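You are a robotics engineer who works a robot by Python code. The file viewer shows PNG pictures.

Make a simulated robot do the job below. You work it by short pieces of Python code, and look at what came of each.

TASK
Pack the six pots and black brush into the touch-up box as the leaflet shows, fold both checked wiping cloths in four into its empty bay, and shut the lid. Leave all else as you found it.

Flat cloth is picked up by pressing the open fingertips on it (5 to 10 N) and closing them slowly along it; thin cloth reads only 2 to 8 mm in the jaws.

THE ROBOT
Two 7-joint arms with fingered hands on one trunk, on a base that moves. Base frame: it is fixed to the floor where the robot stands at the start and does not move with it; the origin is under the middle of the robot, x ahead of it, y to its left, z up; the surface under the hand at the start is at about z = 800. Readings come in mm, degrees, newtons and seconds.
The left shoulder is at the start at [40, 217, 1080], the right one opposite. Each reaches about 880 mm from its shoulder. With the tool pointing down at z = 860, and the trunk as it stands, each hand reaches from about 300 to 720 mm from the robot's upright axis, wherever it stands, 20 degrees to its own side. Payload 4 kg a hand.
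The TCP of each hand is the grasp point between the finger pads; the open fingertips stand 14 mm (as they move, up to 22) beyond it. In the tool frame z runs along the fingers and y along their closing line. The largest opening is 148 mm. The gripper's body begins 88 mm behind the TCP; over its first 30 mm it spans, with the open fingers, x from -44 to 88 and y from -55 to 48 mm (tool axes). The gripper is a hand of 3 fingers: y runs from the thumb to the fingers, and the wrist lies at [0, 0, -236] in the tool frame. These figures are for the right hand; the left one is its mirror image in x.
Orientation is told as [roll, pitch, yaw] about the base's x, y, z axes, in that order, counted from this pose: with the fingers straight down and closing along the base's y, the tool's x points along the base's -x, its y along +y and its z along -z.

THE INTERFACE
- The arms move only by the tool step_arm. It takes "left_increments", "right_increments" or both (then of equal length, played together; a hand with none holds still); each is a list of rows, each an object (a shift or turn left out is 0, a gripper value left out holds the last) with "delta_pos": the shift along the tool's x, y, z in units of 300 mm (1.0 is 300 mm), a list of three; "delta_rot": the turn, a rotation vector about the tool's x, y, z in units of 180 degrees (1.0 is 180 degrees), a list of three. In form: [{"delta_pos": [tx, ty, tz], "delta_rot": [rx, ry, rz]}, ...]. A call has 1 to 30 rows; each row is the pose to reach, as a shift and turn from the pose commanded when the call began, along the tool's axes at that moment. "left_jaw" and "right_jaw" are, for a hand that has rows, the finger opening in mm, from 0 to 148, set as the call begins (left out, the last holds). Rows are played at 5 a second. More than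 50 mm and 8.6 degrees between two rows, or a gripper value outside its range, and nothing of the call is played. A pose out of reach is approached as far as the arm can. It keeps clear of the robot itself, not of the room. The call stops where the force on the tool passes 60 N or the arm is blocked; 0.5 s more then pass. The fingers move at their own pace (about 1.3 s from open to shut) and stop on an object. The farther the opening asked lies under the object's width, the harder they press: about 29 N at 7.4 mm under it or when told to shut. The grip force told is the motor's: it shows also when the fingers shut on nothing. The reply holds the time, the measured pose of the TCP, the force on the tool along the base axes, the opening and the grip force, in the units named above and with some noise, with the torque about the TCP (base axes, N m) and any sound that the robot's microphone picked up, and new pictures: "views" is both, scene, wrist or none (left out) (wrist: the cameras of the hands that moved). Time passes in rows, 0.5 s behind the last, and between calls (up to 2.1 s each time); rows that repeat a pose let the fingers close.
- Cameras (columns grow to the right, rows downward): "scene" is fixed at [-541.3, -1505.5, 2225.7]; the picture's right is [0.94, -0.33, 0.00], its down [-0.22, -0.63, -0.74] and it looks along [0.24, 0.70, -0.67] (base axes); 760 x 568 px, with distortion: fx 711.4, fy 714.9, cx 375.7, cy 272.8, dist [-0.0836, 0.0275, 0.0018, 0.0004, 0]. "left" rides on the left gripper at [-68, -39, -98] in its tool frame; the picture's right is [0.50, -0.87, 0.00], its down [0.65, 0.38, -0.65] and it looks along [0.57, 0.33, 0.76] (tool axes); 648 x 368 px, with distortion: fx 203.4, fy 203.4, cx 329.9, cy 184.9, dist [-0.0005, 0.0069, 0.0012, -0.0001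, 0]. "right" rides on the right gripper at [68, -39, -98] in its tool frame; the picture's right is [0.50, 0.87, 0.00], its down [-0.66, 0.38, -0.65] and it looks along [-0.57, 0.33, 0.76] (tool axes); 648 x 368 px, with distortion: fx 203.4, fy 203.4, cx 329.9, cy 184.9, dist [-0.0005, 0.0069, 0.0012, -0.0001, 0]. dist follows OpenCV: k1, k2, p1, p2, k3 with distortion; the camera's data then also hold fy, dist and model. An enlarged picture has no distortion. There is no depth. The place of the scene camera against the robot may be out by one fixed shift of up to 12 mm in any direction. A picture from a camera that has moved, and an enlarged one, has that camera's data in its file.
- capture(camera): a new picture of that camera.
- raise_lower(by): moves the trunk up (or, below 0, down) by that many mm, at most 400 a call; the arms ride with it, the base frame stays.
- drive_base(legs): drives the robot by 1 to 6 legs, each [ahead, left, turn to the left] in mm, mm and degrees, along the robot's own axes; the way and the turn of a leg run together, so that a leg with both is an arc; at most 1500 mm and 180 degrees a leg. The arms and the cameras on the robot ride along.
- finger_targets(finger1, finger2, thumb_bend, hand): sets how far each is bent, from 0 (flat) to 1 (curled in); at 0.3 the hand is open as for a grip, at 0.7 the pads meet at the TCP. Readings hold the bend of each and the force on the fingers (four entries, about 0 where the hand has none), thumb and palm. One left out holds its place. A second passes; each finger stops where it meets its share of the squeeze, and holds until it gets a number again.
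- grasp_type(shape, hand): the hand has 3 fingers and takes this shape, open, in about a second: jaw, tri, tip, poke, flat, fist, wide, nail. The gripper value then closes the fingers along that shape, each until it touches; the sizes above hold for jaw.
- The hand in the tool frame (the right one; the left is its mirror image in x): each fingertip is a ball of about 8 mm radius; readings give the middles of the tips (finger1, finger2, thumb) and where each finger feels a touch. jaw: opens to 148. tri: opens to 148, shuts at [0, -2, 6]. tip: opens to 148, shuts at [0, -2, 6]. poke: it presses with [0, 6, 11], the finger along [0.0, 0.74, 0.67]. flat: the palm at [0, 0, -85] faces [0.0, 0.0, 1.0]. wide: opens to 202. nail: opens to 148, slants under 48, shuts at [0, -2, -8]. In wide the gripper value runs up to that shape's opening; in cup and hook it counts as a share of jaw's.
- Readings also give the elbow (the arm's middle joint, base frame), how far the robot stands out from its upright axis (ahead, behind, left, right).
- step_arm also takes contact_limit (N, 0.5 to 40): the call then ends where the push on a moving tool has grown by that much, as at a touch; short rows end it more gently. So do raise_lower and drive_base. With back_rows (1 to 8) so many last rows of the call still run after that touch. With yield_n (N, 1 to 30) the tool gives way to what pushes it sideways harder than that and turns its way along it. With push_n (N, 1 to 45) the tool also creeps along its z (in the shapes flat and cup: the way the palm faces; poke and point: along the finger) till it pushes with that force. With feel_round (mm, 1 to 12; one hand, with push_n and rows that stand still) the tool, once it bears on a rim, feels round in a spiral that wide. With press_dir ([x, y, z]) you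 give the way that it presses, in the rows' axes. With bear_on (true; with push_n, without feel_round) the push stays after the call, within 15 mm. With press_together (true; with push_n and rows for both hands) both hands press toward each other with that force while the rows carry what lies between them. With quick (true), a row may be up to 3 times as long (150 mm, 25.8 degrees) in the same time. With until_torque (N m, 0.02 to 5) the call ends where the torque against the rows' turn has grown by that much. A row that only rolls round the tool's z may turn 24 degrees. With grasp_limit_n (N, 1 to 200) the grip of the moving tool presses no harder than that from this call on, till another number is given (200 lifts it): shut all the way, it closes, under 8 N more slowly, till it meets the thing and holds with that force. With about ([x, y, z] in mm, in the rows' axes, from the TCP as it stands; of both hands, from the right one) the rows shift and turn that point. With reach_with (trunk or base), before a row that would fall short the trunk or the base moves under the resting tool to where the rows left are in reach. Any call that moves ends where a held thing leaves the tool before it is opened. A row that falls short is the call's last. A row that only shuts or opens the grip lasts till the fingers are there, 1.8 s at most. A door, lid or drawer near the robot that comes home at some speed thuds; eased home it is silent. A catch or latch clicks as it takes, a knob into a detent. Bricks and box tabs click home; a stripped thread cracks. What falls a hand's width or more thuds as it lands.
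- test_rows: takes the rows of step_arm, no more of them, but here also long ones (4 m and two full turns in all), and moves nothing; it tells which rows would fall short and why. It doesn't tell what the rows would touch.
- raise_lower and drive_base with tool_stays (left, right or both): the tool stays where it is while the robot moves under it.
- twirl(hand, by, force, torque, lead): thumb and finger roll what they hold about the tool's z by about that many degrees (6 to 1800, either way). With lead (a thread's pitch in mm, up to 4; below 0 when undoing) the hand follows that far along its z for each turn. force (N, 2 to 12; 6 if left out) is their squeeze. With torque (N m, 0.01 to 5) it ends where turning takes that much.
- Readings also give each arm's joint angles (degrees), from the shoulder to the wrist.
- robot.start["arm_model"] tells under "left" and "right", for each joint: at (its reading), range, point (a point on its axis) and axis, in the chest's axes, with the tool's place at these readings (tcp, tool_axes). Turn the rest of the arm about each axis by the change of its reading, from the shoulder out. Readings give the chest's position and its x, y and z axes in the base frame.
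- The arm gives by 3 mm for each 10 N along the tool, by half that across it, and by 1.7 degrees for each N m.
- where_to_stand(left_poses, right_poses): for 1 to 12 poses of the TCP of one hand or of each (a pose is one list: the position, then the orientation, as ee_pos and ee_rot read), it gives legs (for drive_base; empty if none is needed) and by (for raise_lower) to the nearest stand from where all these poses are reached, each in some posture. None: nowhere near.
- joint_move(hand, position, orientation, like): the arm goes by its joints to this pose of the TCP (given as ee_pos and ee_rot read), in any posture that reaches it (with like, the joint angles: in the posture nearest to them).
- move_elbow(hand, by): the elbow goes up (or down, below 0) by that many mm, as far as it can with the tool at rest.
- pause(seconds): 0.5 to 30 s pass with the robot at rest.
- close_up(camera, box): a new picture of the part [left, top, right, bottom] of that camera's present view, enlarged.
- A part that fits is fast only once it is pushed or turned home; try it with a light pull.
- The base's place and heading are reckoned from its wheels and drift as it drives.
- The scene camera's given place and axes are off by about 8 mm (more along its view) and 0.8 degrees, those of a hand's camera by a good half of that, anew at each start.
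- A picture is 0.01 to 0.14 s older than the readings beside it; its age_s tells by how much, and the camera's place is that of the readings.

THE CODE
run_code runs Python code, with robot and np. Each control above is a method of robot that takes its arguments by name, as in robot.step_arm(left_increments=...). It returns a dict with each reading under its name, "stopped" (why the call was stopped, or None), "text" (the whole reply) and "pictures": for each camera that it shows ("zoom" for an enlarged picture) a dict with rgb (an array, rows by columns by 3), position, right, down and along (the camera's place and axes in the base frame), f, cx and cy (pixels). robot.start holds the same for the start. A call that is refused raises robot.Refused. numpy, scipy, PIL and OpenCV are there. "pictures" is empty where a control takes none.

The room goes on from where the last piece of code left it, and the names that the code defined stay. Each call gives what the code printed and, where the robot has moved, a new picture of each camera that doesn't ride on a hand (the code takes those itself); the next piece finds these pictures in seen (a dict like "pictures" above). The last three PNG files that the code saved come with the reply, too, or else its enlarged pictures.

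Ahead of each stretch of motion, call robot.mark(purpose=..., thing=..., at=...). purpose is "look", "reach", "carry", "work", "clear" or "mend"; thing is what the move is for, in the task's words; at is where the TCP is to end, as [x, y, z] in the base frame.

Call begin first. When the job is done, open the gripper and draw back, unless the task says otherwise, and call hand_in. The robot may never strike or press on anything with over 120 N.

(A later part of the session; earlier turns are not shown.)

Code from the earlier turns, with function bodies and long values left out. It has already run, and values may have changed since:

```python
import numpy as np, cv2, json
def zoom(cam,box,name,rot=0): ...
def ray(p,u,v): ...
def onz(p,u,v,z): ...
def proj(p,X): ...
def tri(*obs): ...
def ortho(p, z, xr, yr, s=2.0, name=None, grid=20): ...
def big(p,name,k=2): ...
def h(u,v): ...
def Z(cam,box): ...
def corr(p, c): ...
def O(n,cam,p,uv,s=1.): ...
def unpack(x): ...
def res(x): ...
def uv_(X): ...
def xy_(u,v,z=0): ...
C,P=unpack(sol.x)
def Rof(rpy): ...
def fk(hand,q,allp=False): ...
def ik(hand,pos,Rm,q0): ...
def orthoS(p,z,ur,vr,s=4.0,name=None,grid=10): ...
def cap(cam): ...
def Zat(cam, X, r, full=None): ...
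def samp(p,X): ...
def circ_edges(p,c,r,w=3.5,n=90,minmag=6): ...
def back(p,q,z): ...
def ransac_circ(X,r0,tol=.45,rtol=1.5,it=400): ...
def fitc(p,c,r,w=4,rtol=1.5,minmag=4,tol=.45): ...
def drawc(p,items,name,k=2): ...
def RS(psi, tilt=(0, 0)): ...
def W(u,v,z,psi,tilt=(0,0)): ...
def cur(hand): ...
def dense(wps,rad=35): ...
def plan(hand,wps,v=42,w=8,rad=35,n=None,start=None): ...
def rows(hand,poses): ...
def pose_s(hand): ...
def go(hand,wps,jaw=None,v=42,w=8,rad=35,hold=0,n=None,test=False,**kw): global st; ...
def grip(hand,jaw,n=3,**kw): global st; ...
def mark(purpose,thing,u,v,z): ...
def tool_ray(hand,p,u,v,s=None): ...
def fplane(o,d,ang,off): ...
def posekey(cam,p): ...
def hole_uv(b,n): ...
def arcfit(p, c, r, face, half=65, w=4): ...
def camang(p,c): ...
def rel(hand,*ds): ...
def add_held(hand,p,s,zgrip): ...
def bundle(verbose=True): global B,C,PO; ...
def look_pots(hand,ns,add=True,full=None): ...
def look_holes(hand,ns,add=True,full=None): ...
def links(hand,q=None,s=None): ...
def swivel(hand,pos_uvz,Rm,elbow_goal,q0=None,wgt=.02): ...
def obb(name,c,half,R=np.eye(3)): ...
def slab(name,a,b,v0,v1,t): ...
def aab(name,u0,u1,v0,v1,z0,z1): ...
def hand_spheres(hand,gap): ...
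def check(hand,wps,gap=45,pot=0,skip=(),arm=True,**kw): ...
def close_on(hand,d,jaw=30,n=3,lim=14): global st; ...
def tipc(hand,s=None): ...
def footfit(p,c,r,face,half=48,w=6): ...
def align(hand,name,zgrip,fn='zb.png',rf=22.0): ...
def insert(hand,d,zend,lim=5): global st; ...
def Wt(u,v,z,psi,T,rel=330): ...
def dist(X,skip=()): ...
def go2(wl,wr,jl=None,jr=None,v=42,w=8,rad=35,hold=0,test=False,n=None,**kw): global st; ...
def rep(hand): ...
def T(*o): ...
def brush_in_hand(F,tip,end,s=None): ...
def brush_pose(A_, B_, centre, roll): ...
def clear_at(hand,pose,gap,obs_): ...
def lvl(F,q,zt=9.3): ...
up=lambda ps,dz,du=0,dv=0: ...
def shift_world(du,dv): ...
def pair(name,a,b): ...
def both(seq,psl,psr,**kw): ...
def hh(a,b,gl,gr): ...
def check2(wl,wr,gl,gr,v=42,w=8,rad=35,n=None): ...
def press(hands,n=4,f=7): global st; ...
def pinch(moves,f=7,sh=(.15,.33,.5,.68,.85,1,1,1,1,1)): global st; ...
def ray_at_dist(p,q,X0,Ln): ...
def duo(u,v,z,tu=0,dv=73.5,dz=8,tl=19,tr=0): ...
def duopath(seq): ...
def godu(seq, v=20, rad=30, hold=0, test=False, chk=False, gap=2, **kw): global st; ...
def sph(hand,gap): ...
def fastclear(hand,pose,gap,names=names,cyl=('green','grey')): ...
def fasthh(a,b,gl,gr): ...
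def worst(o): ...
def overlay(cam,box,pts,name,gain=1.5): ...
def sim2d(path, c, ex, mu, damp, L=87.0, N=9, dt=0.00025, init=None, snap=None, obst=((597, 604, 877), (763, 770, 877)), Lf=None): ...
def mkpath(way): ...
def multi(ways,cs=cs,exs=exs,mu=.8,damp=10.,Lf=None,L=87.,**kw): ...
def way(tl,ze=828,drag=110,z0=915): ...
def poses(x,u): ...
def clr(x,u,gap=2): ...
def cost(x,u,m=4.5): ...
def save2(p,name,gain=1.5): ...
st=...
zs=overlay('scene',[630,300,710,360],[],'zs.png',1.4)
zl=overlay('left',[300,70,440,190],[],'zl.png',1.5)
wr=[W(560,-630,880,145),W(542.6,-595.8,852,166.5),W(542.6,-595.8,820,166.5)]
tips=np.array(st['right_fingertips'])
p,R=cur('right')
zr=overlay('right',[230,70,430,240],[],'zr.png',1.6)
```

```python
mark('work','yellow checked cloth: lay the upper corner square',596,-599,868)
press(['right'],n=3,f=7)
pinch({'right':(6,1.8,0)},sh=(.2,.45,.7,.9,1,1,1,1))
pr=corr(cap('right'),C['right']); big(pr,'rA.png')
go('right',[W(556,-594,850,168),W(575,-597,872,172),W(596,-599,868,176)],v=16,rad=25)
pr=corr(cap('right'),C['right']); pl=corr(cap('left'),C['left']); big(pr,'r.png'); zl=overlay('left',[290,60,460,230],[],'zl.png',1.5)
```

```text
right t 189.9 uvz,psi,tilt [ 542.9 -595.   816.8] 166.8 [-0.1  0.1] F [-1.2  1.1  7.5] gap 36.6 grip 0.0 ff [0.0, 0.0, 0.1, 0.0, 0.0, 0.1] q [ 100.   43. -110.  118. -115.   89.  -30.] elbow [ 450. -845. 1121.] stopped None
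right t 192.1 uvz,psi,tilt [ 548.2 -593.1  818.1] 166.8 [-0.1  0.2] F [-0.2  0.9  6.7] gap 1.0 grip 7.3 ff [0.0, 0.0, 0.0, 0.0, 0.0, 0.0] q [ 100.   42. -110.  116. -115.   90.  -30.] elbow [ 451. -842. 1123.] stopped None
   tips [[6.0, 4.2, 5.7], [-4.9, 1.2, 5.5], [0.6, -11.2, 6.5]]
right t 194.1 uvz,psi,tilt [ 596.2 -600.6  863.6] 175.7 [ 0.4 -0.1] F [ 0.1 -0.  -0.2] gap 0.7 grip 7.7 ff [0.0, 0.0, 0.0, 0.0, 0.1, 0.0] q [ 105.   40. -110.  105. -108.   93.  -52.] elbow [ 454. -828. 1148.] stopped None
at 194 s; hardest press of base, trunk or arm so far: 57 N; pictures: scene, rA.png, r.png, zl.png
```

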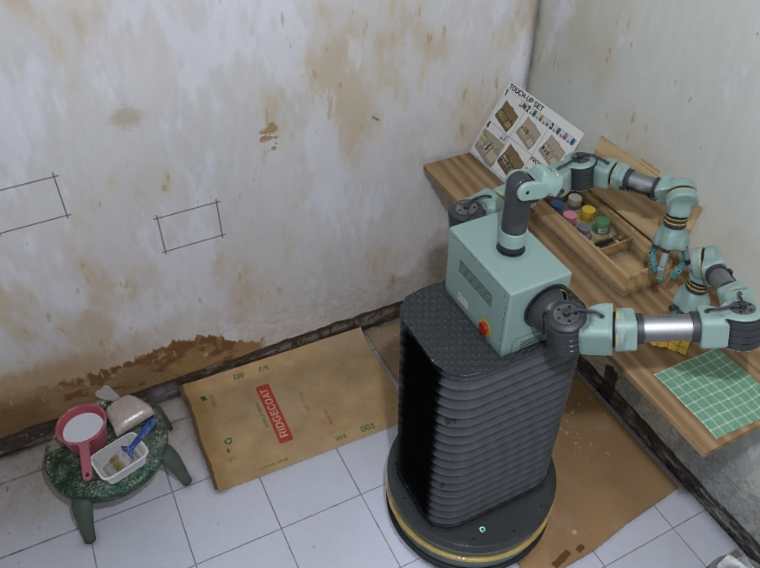

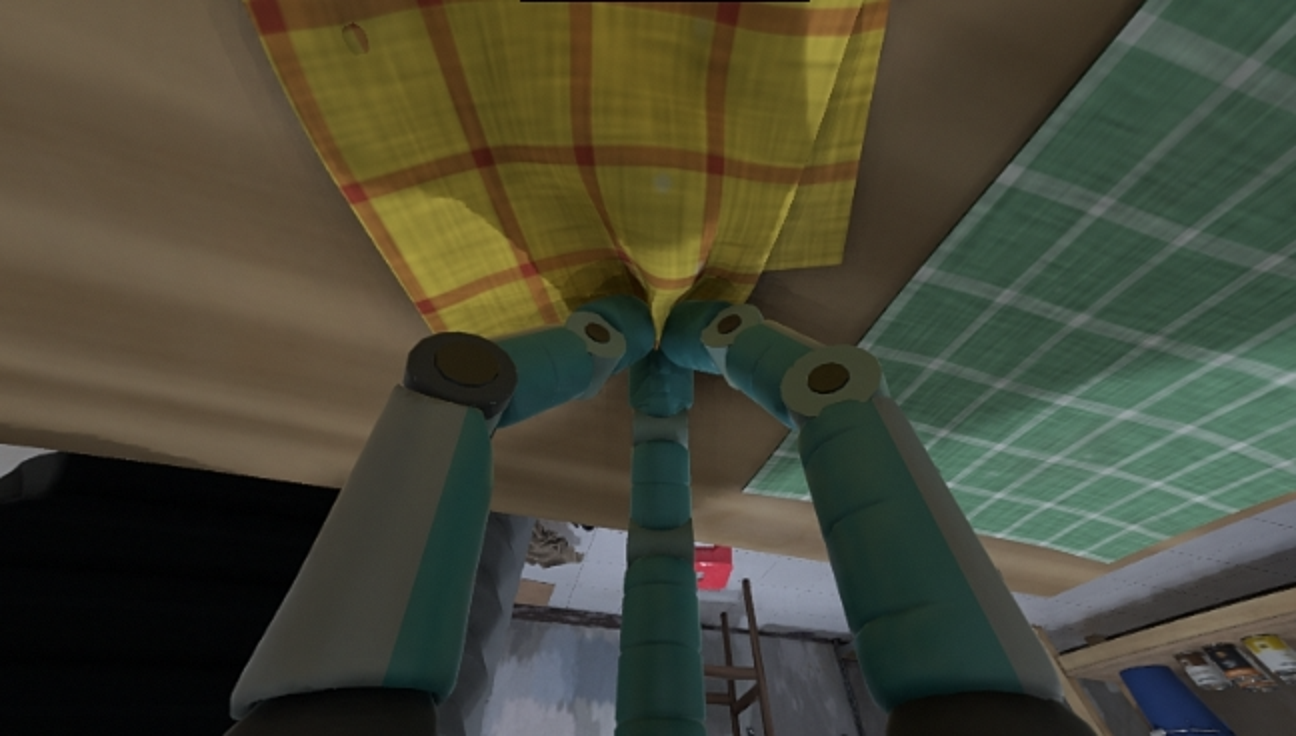

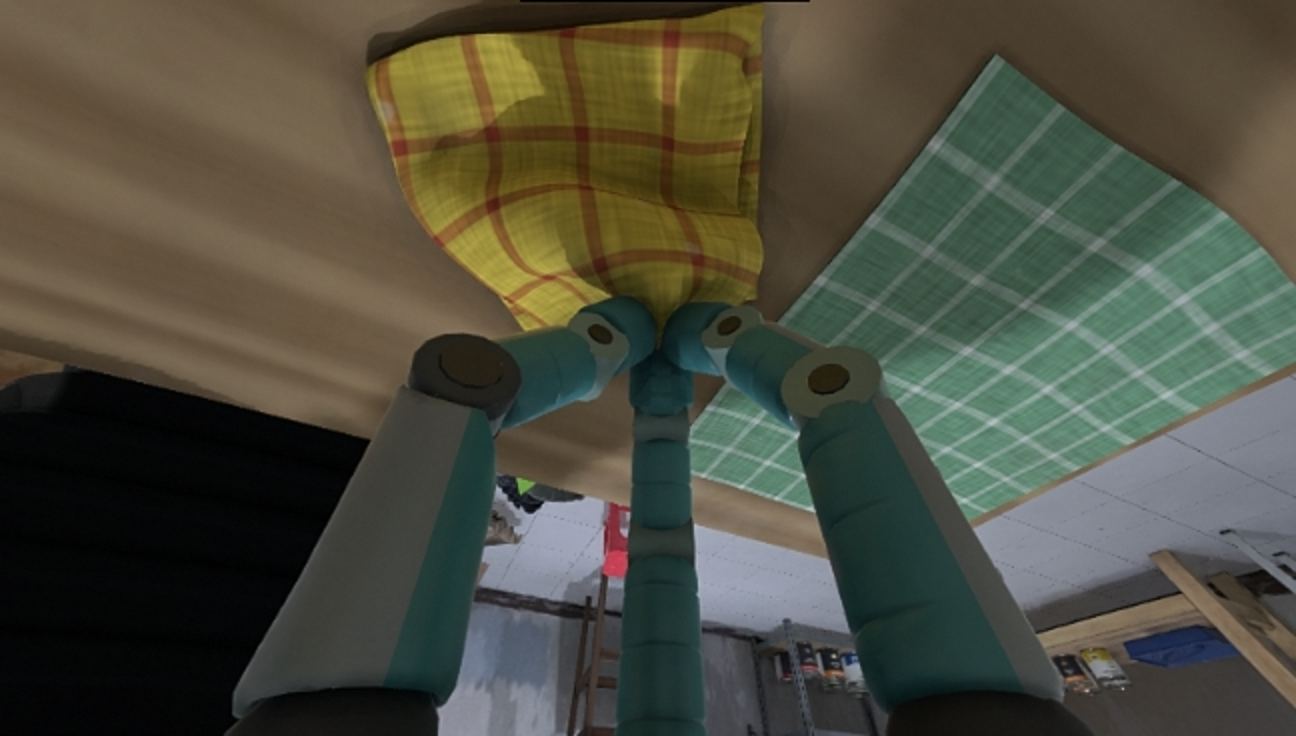

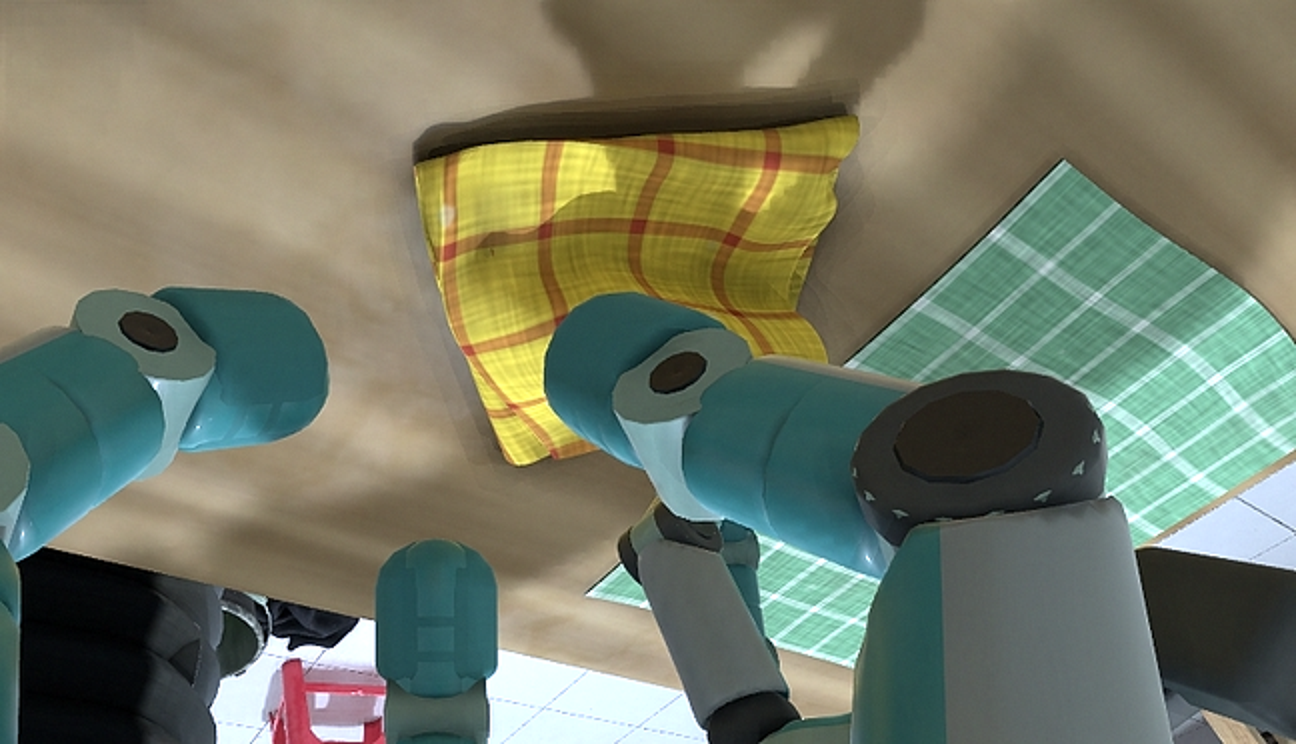

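```python
for n,a,b in [('tip',(858,118),(763,6)),('4,3',(772,162),(671,39)),('4,2',(665,147),(568,33)),('3,3',(732,241),(668,147)),('3,2',(638,227),(582,134)),('3,t',(449,250),(400,148)),('tc',(415,166),(367,66))]: print(n,T((zl,a),(pr,b)))
for n,q in [('low edge',(761,160)),('low edge2',(757,215))]: print(n,uv_(onz(pr,*h(*q),802)).round(1))
zs=overlay('scene',[630,300,710,360],[],'zs.png',1.4)
```

```text
tip (array([ 679.9, -587.4,  808. ]), [1.1, 1.1])
4,3 (array([ 662.8, -567.7,  818.8]), [0.7, 0.7])
4,2 (array([ 651.6, -542.2,  813.8]), [0.5, 0.5])
3,3 (array([ 639.1, -578.6,  813.7]), [0.8, 0.8])
3,2 (array([ 629.5, -553. ,  810.3]), [0.3, 0.3])
3,t (array([ 603.4, -505. ,  818.2]), [0.2, 0.2])
tc (array([ 616. , -489.5,  805.9]), [0.9, 0.9])
low edge [ 646.6 -610.2  802. ]
low edge2 [ 630.3 -619.7  802. ]
at 194 s; hardest press of base, trunk or arm so far: 57 N; pictures: zs.png
```

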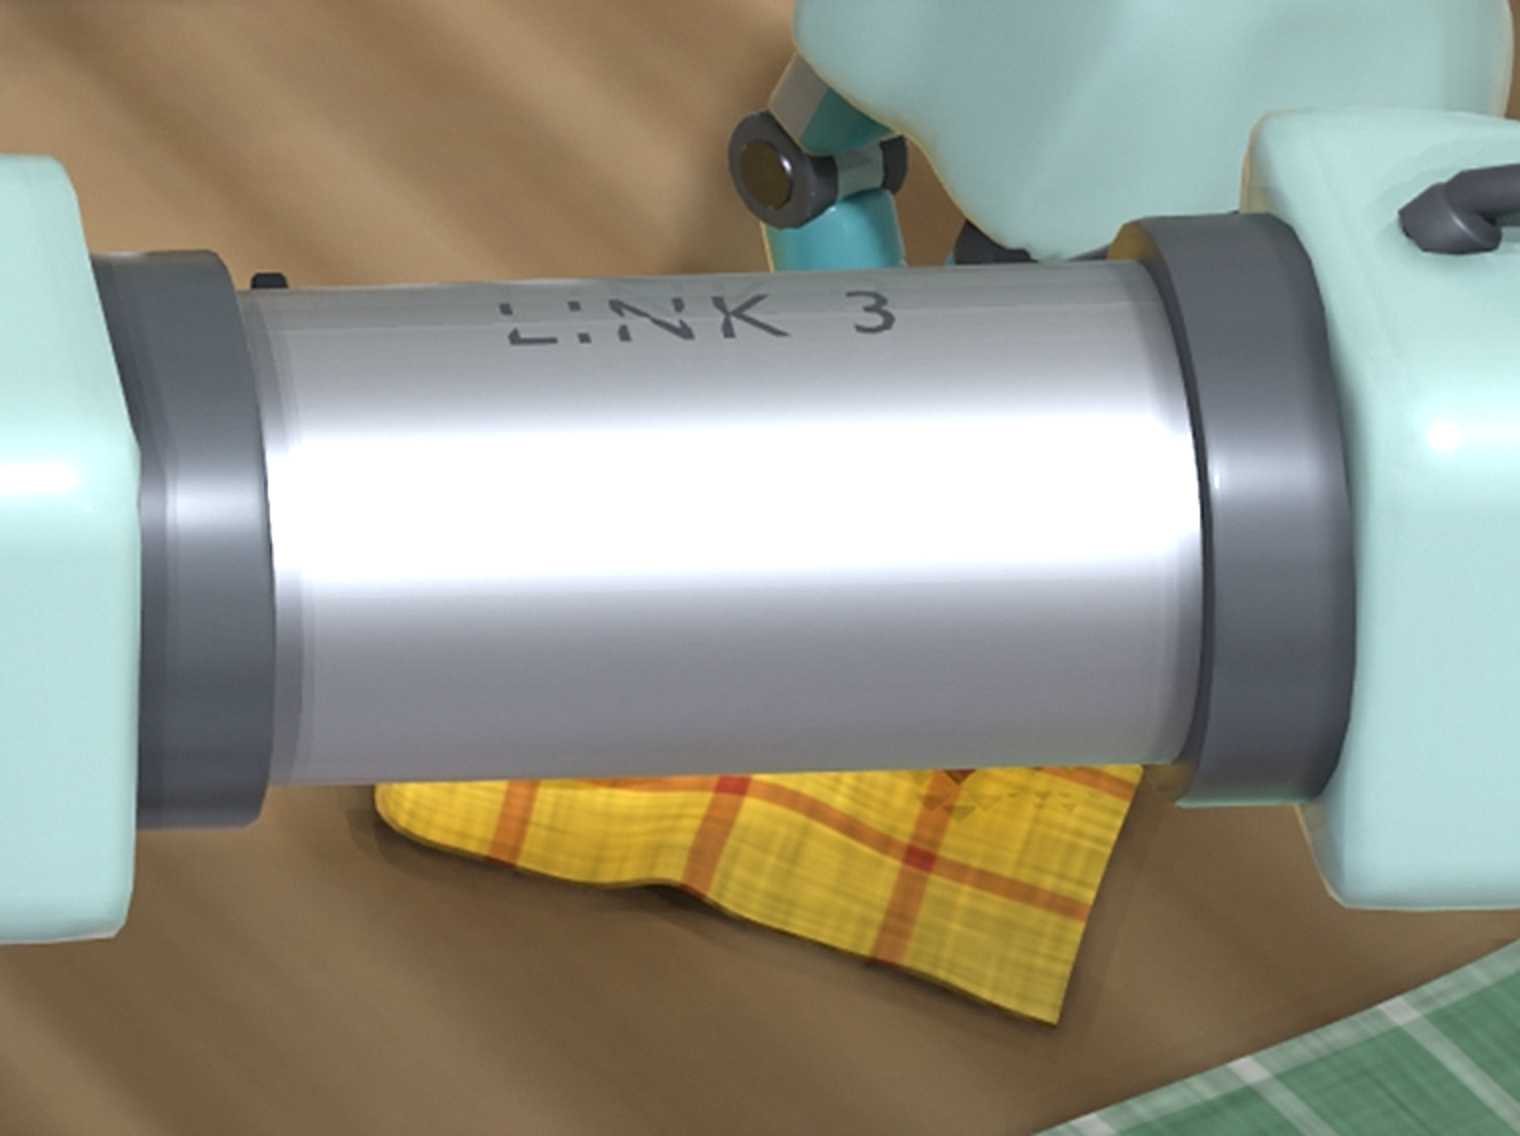

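```python
print('low corner',uv_(onz(zs,*h(1057,1023),802)).round(1)+[4.5,-.5,0],'tube',uv_(onz(zs,*h(378,812),806)).round(1)+[4.5,-.5,0])
mark('work','yellow checked cloth: lay the upper corner square',668,-560,897)
wl=[W(610,-400,955,80),W(590,-385,955,100)]; wr=[W(622,-586,898,179),W(652,-569,915,182),W(668,-560,897,182)]
n=9; print(min(fasthh(a,b,37,2) for a,b in zip(plan('left',wl,n=n),plan('right',wr,rad=20,n=n)))); check('right',wr,gap=2,arm=False)
go2(wl,wr,rad=20,n=n)
pr=corr(cap('right'),C['right']); pl=corr(cap('left'),C['left']); big(pr,'r.png'); big(pl,'l.png'); zs=overlay('scene',[630,295,720,362],[],'zs.png',1.4)
```

```text
low corner [ 595.6 -643.9  802. ] tube [ 532.3 -569.6  806. ]
49.67525590067186
5 rows; []
left t 196.2 uvz,psi,tilt [ 589.6 -384.2  954.9] 99.9 [-0.2 -0. ] F [-0.8 -0.3  0.7] gap 37.6 grip 0.0 ff [0.0, 0.0, 0.0, 0.0, 0.0, 0.0] q [ 103.   15.  -89.   93. -115.  115.   51.] elbow [ 519. -118. 1160.] stopped None
right t 196.2 uvz,psi,tilt [ 669.  -557.6  898.8] -177.9 [-0.3 -0.1] F [ 0.1 -0.1  0.8] gap 0.7 grip 6.9 ff [0.0, 0.0, 0.1, 0.1, 0.0, 0.0] q [ 107.   28. -109.   85. -103.   97.  -68.] elbow [ 489. -760. 1166.] stopped None
at 196 s; hardest press of base, trunk or arm so far: 57 N; pictures: scene, r.png, l.png, zs.png
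```

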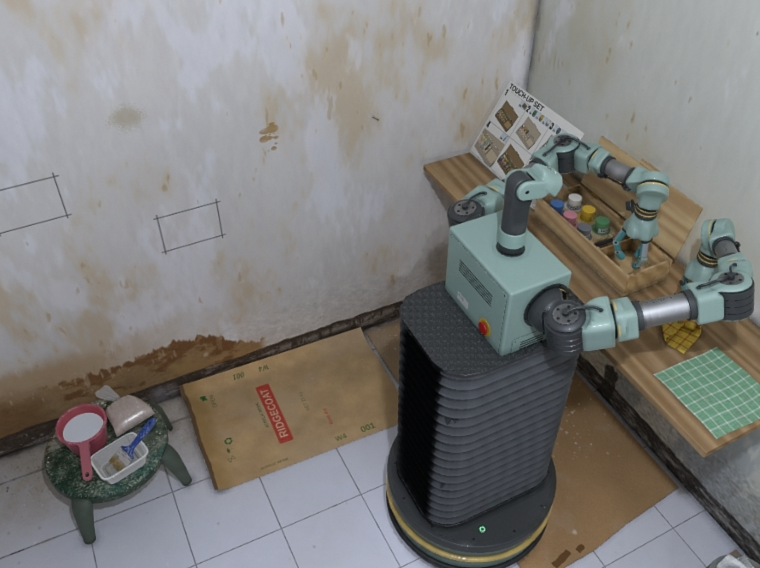

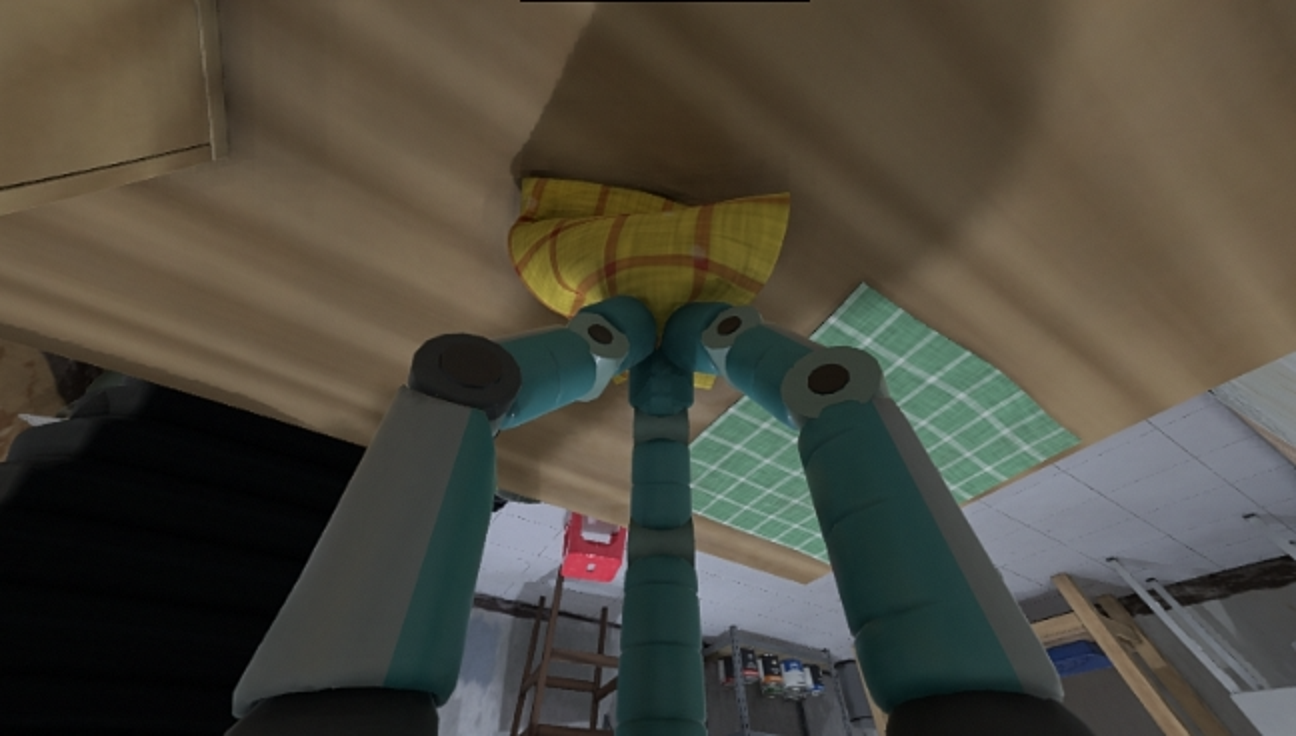

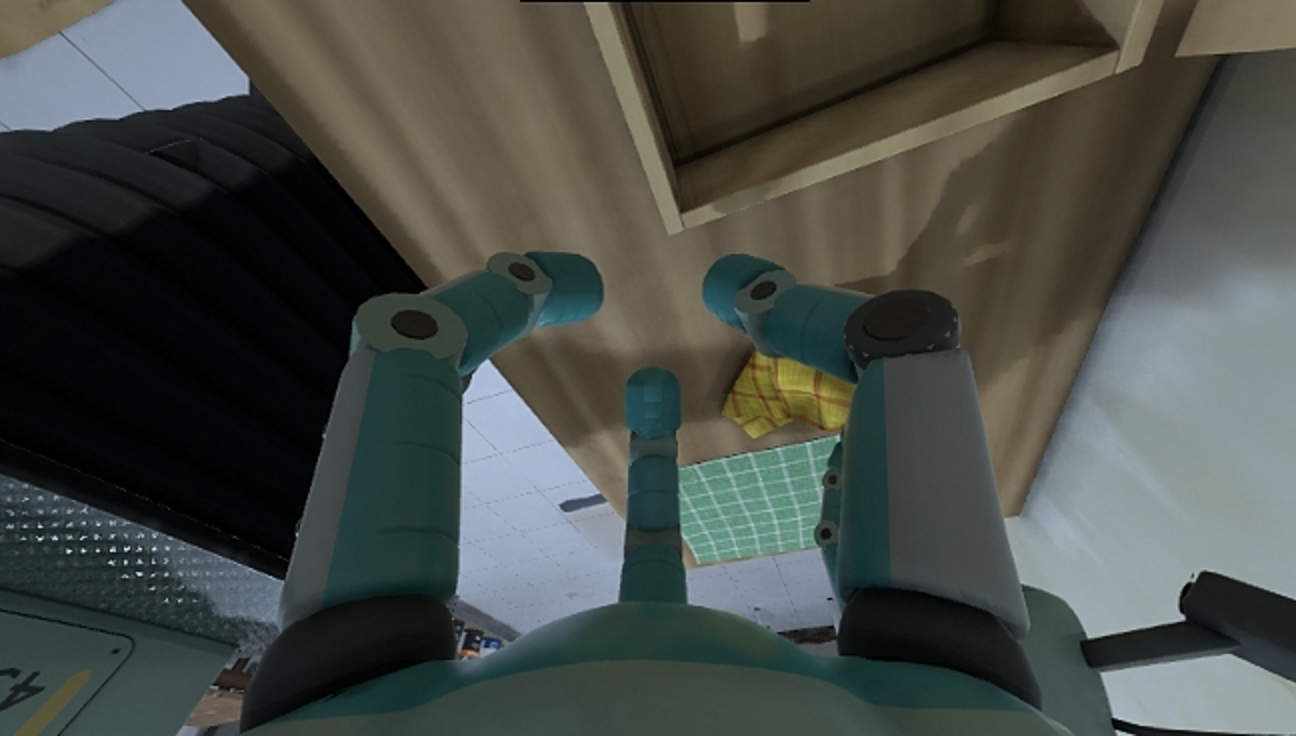

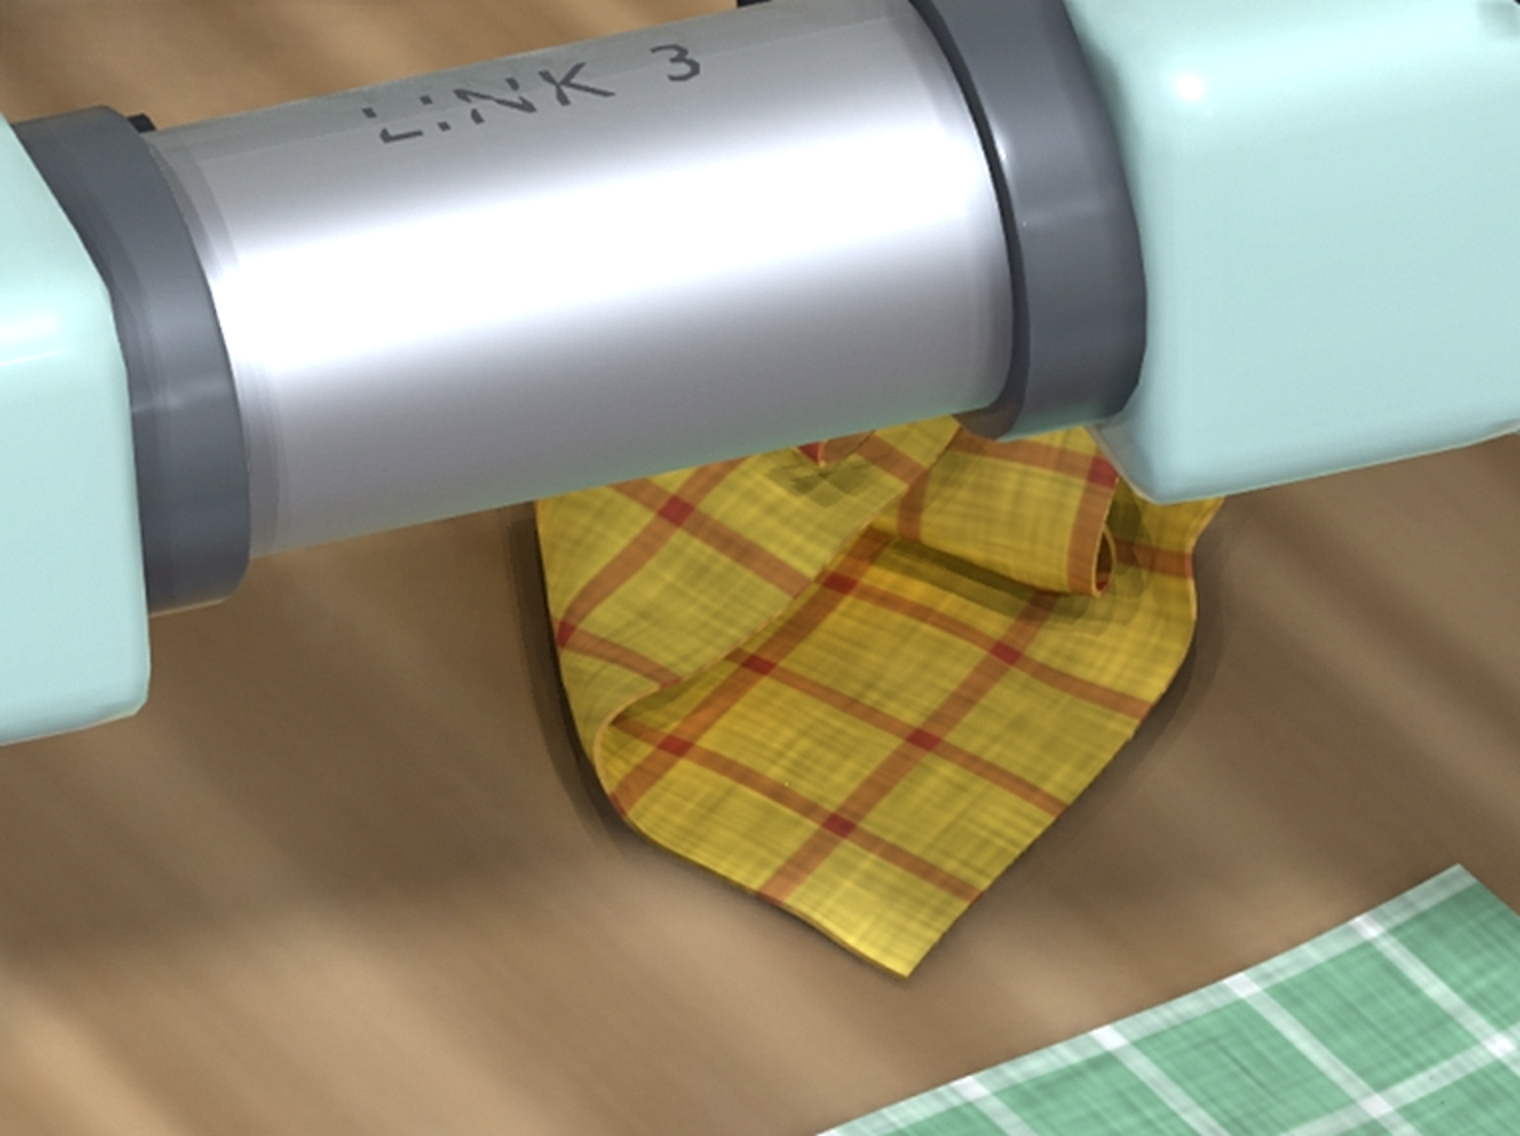

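```python
off=np.array([4.5,-.5,0])
for n,q in [('corner',(908,977)),('hem s1',(772,902)),('hem s2',(622,815)),('edge s1',(977,897)),('edge s2',(1062,813)),('edge s3',(1147,715)),('x11',(840,826)),('x12',(677,745)),('x21',(922,741)),('x22',(757,664)),('x31',(1005,653)),('x32',(838,582))]: print(n,(uv_(onz(zs,*h(*q),803))+off).round(1))
print('right cam corner',uv_(onz(pr,*h(711,389),802)).round(1),'crease t',uv_(onz(pr,*h(523,178),806)).round(1))
zl=overlay('left',[345,160,440,235],[],'zl.png',1.6); zr=overlay('right',[240,75,410,210],[],'zr.png',1.7)
```

```text
corner [ 593.2 -639.1  803. ]
hem s1 [ 585.2 -616.4  803. ]
hem s2 [ 577.1 -590.3  803. ]
edge s1 [ 616.7 -630.7  803. ]
edge s2 [ 643.7 -622.8  803. ]
edge s3 [ 673.6 -612.3  803. ]
x11 [ 608.1 -608.5  803. ]
x12 [ 597.  -582.2  803. ]
x21 [ 634.9 -599.9  803. ]
x22 [ 623. -574.  803.]
x31 [ 662.8 -590.8  803. ]
x32 [ 649.6 -565.5  803. ]
right cam corner [ 600.3 -634.7  802. ] crease t [ 658.2 -492.3  806. ]
at 196 s; hardest press of base, trunk or arm so far: 57 N; pictures: zl.png, zr.png
```

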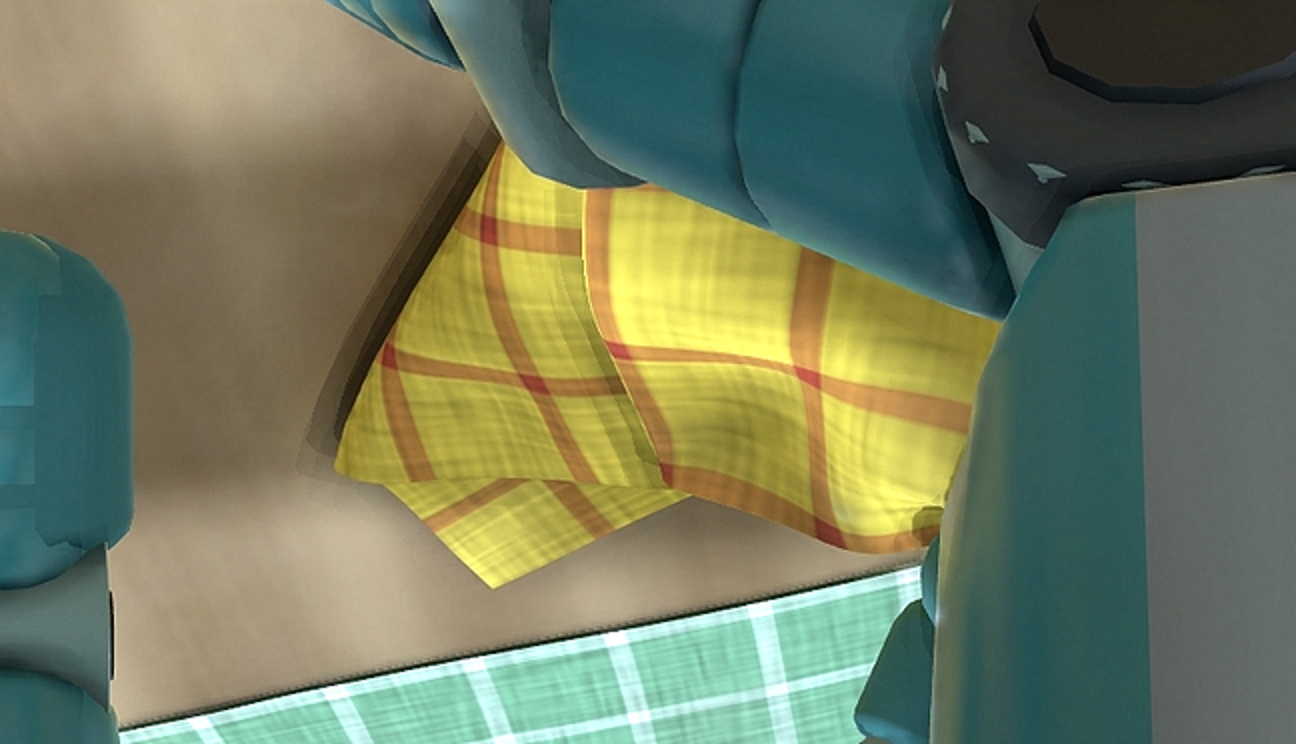

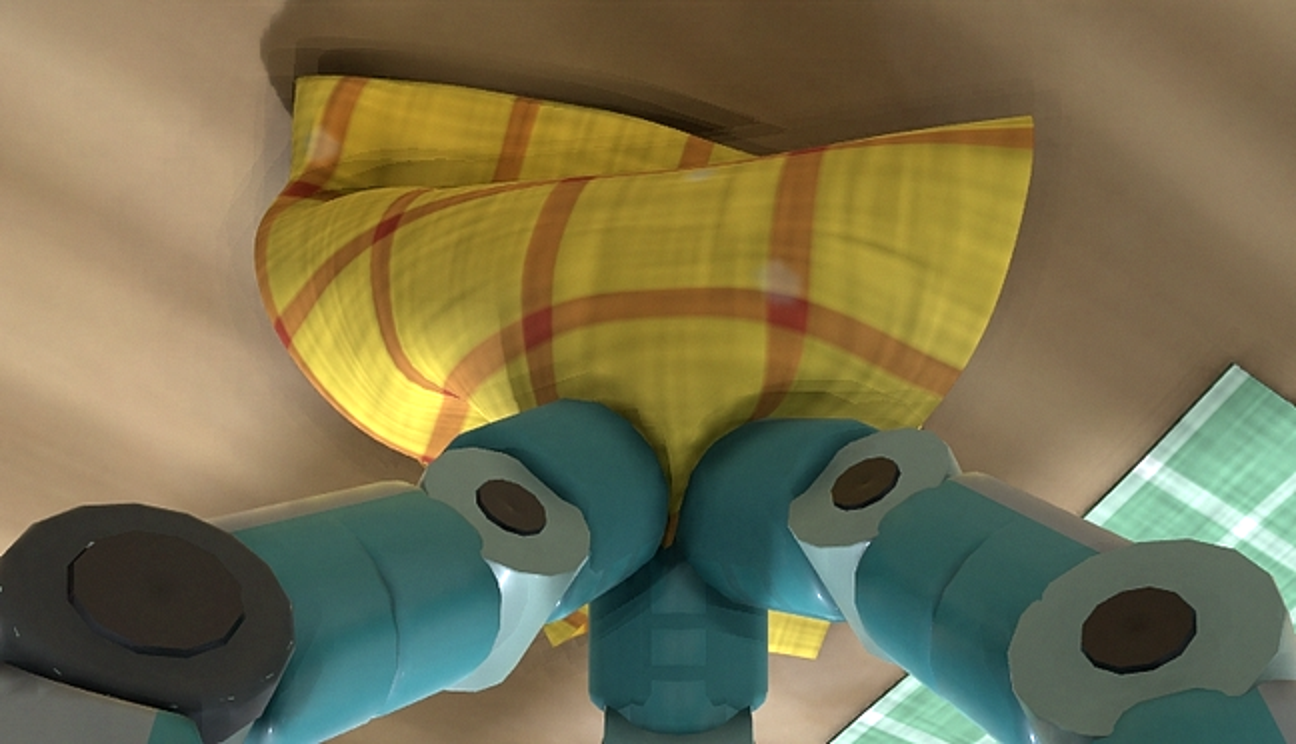

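```python
mark('work','yellow checked cloth: lay the upper corner square',596,-590,838)
go('right',[W(634,-553,880,174),W(606,-570,856,170),W(596,-590,838,168.5)],v=14,rad=25)
pr=corr(cap('right'),C['right']); pl=corr(cap('left'),C['left']); big(pr,'r.png'); zl=overlay('left',[335,150,440,235],[],'zl.png',1.6); zs=overlay('scene',[630,295,720,362],[],'zs.png',1.4)
```

```text
right t 198.7 uvz,psi,tilt [ 595.  -592.9  837. ] 168.6 [0.2 0.2] F [-0.2  0.3 -0.1] gap 0.7 grip 7.8 ff [0.1, 0.2, 0.1, 0.0, 0.0, 0.0] q [ 102.   39. -110.  106. -111.   91.  -41.] elbow [ 462. -822. 1133.] stopped None
at 199 s; hardest press of base, trunk or arm so far: 57 N; pictures: scene, r.png, zl.png, zs.png
```

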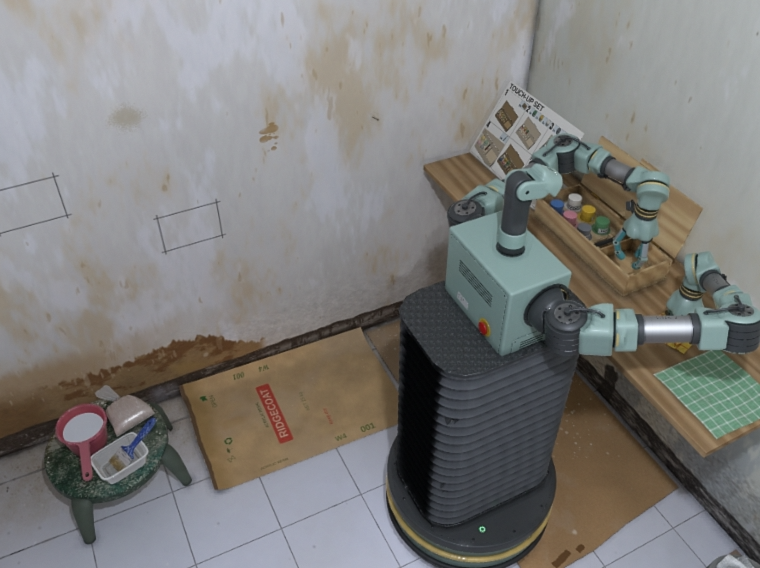

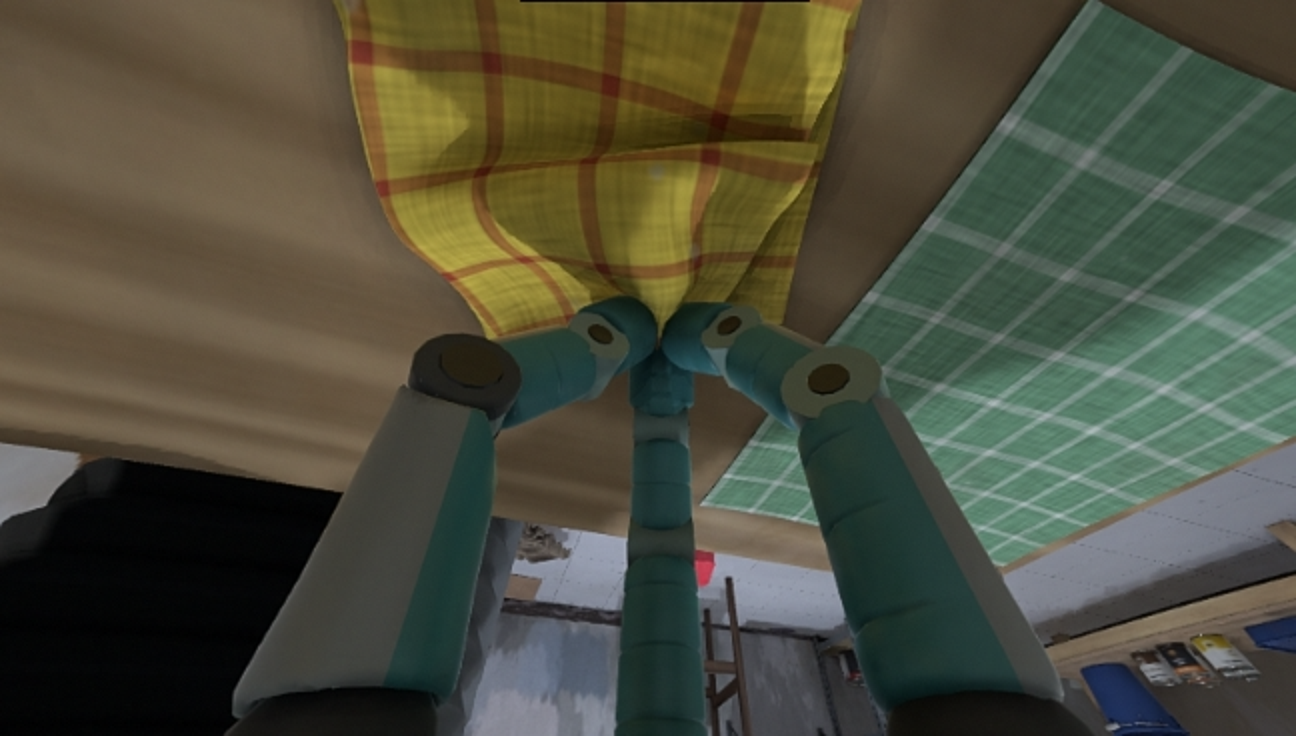

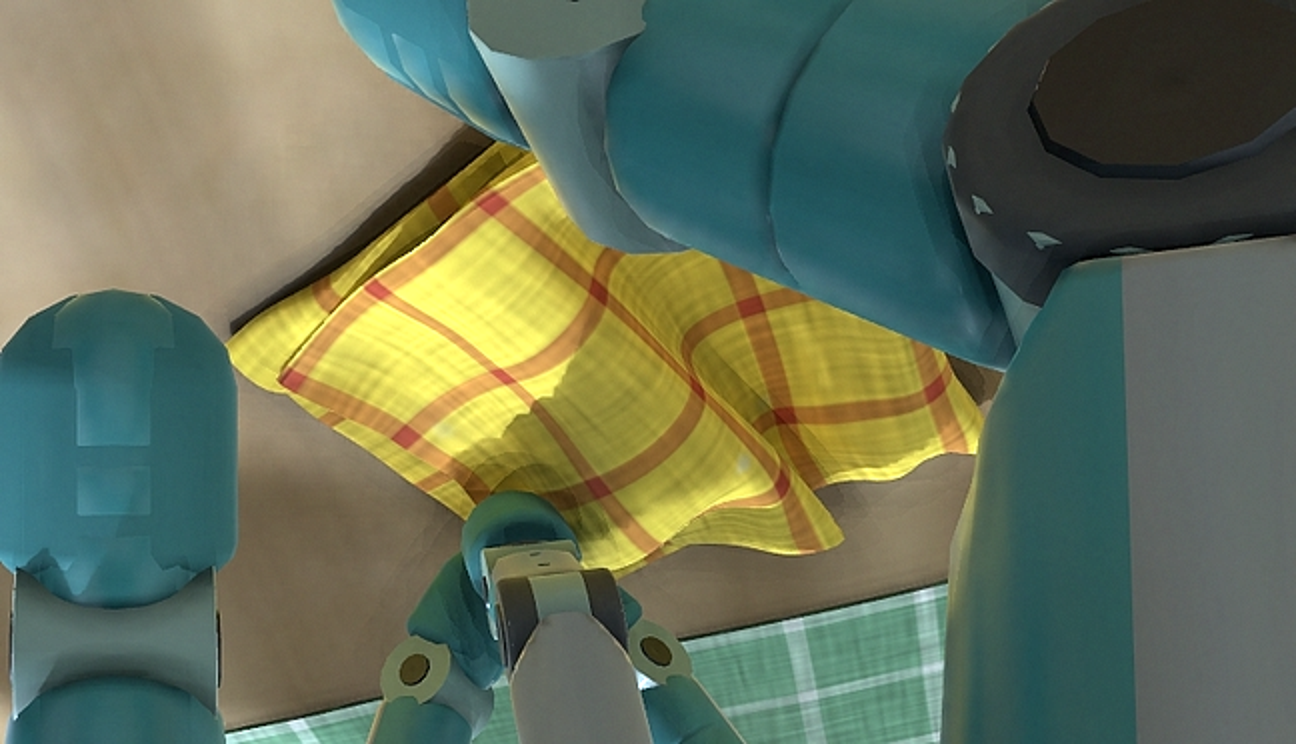

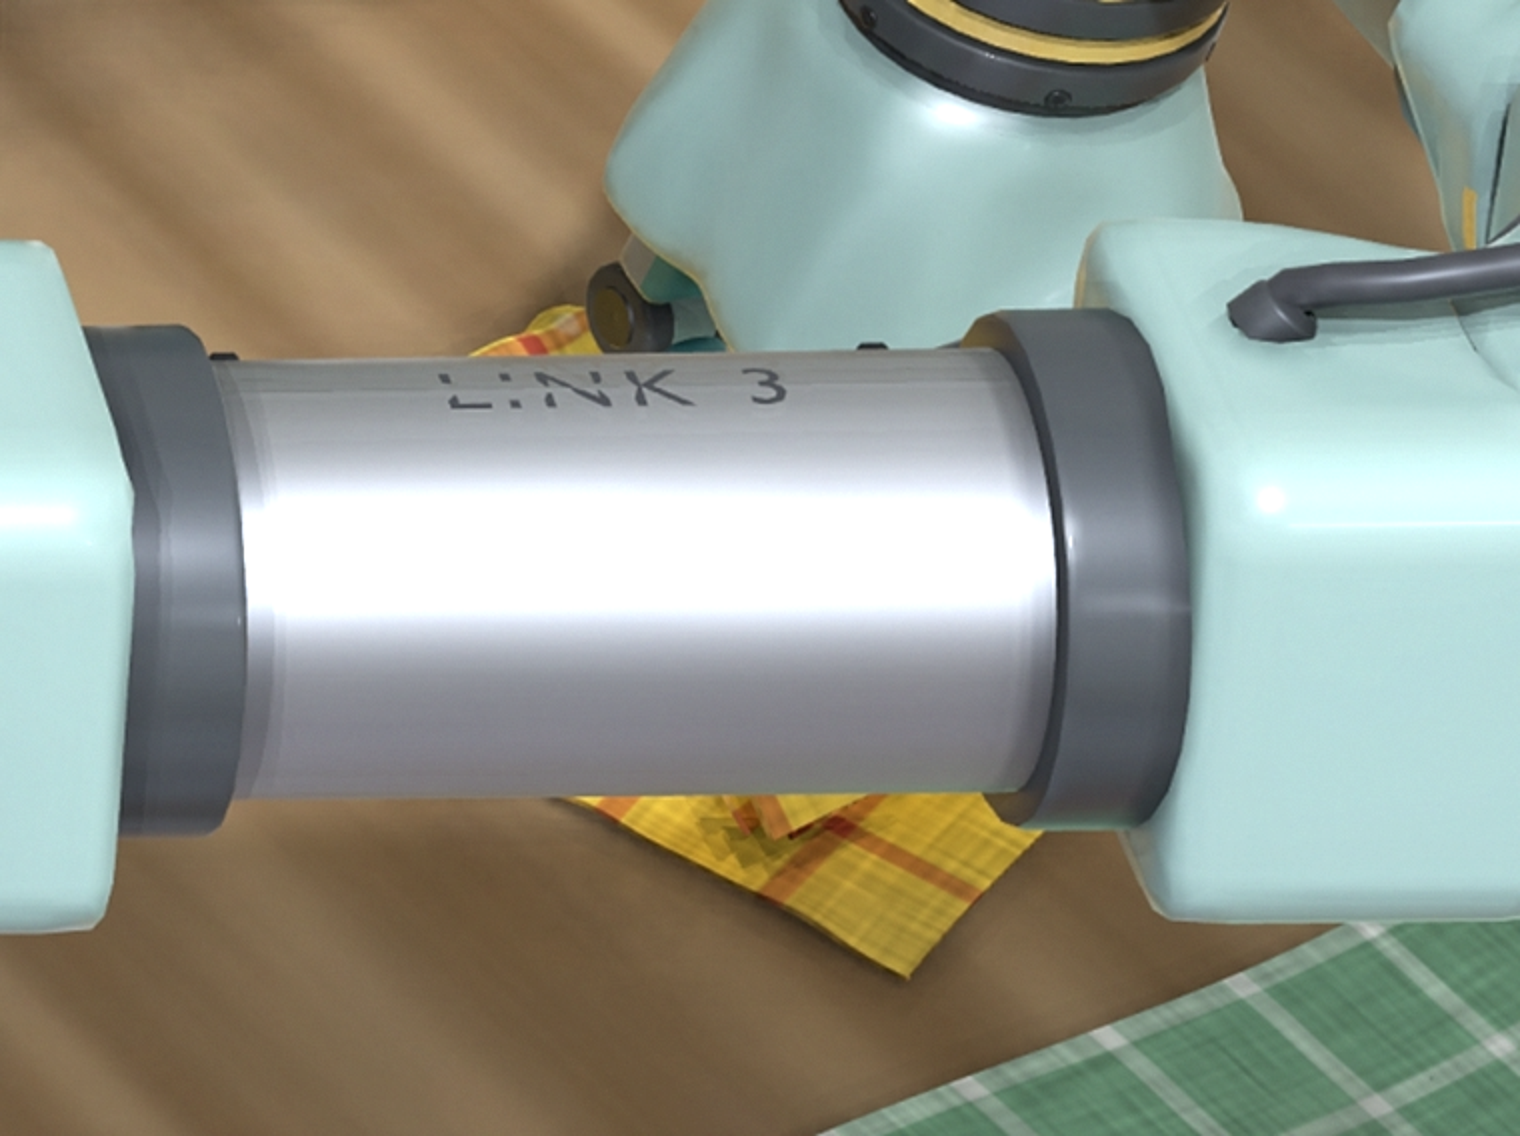

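```python
for n,a,b in [('1,t',(377,289),(450,276)),('1,1',(503,378),(527,258)),('1,2',(597,488),(600,268)),('2,t',(491,202),(384,188)),('2,1',(598,292),(484,171)),('2,2',(695,385),(590,160)),('2,3',(782,485),(711,157)),('3,2',(750,305),(610,85)),('3,3',(783,415),(718,120))]: print(n,T((zl,a),(pr,b)))
for n,q,z in [('4,3',(935,390),815),('tip',(985,440),805),('low tube',(230,342),806),('top tube',(283,378),818)]: print(n,uv_(onz(zl,*h(*q),z)).round(1))
print('corner',(uv_(onz(zs,*h(908,978),803))+off).round(1)); print([uv_(onz(pr,*h(*q),802)).round(1) for q in [(785,315),(820,160),(858,5)]])
zr=overlay('right',[330,0,450,170],[],'zr.png',1.7); big(pl,'l.png')
```

```text
1,t (array([ 587.4, -522.1,  813.5]), [0.8, 0.8])
1,1 (array([ 604.4, -545.6,  819.5]), [1.1, 1.1])
1,2 (array([ 615. , -566.3,  832.4]), [1.0, 1.0])
2,t (array([ 611.3, -507.2,  817.1]), [0.9, 0.9])
2,1 (array([ 624.4, -532.3,  818.5]), [0.9, 0.9])
2,2 (array([ 636.7, -557.5,  822.2]), [0.8, 0.8])
2,3 (array([ 647.5, -583.9,  827.5]), [0.8, 0.8])
3,2 (array([ 650.7, -557.3,  806.2]), [0.7, 0.7])
3,3 (array([ 652.6, -585.3,  809.3]), [0.9, 0.9])
4,3 [ 678.7 -582.9  815. ]
tip [ 689.7 -612.3  805. ]
low tube [ 556.2 -532.2  806. ]
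top tube [ 565.4 -533.6  818. ]
corner [ 593.  -639.2  803. ]
[array([ 603.6, -634.7,  802. ]), array([ 652.9, -617.8,  802. ]), array([ 683.8, -607.7,  802. ])]
at 199 s; hardest press of base, trunk or arm so far: 57 N; pictures: zr.png, l.png
```

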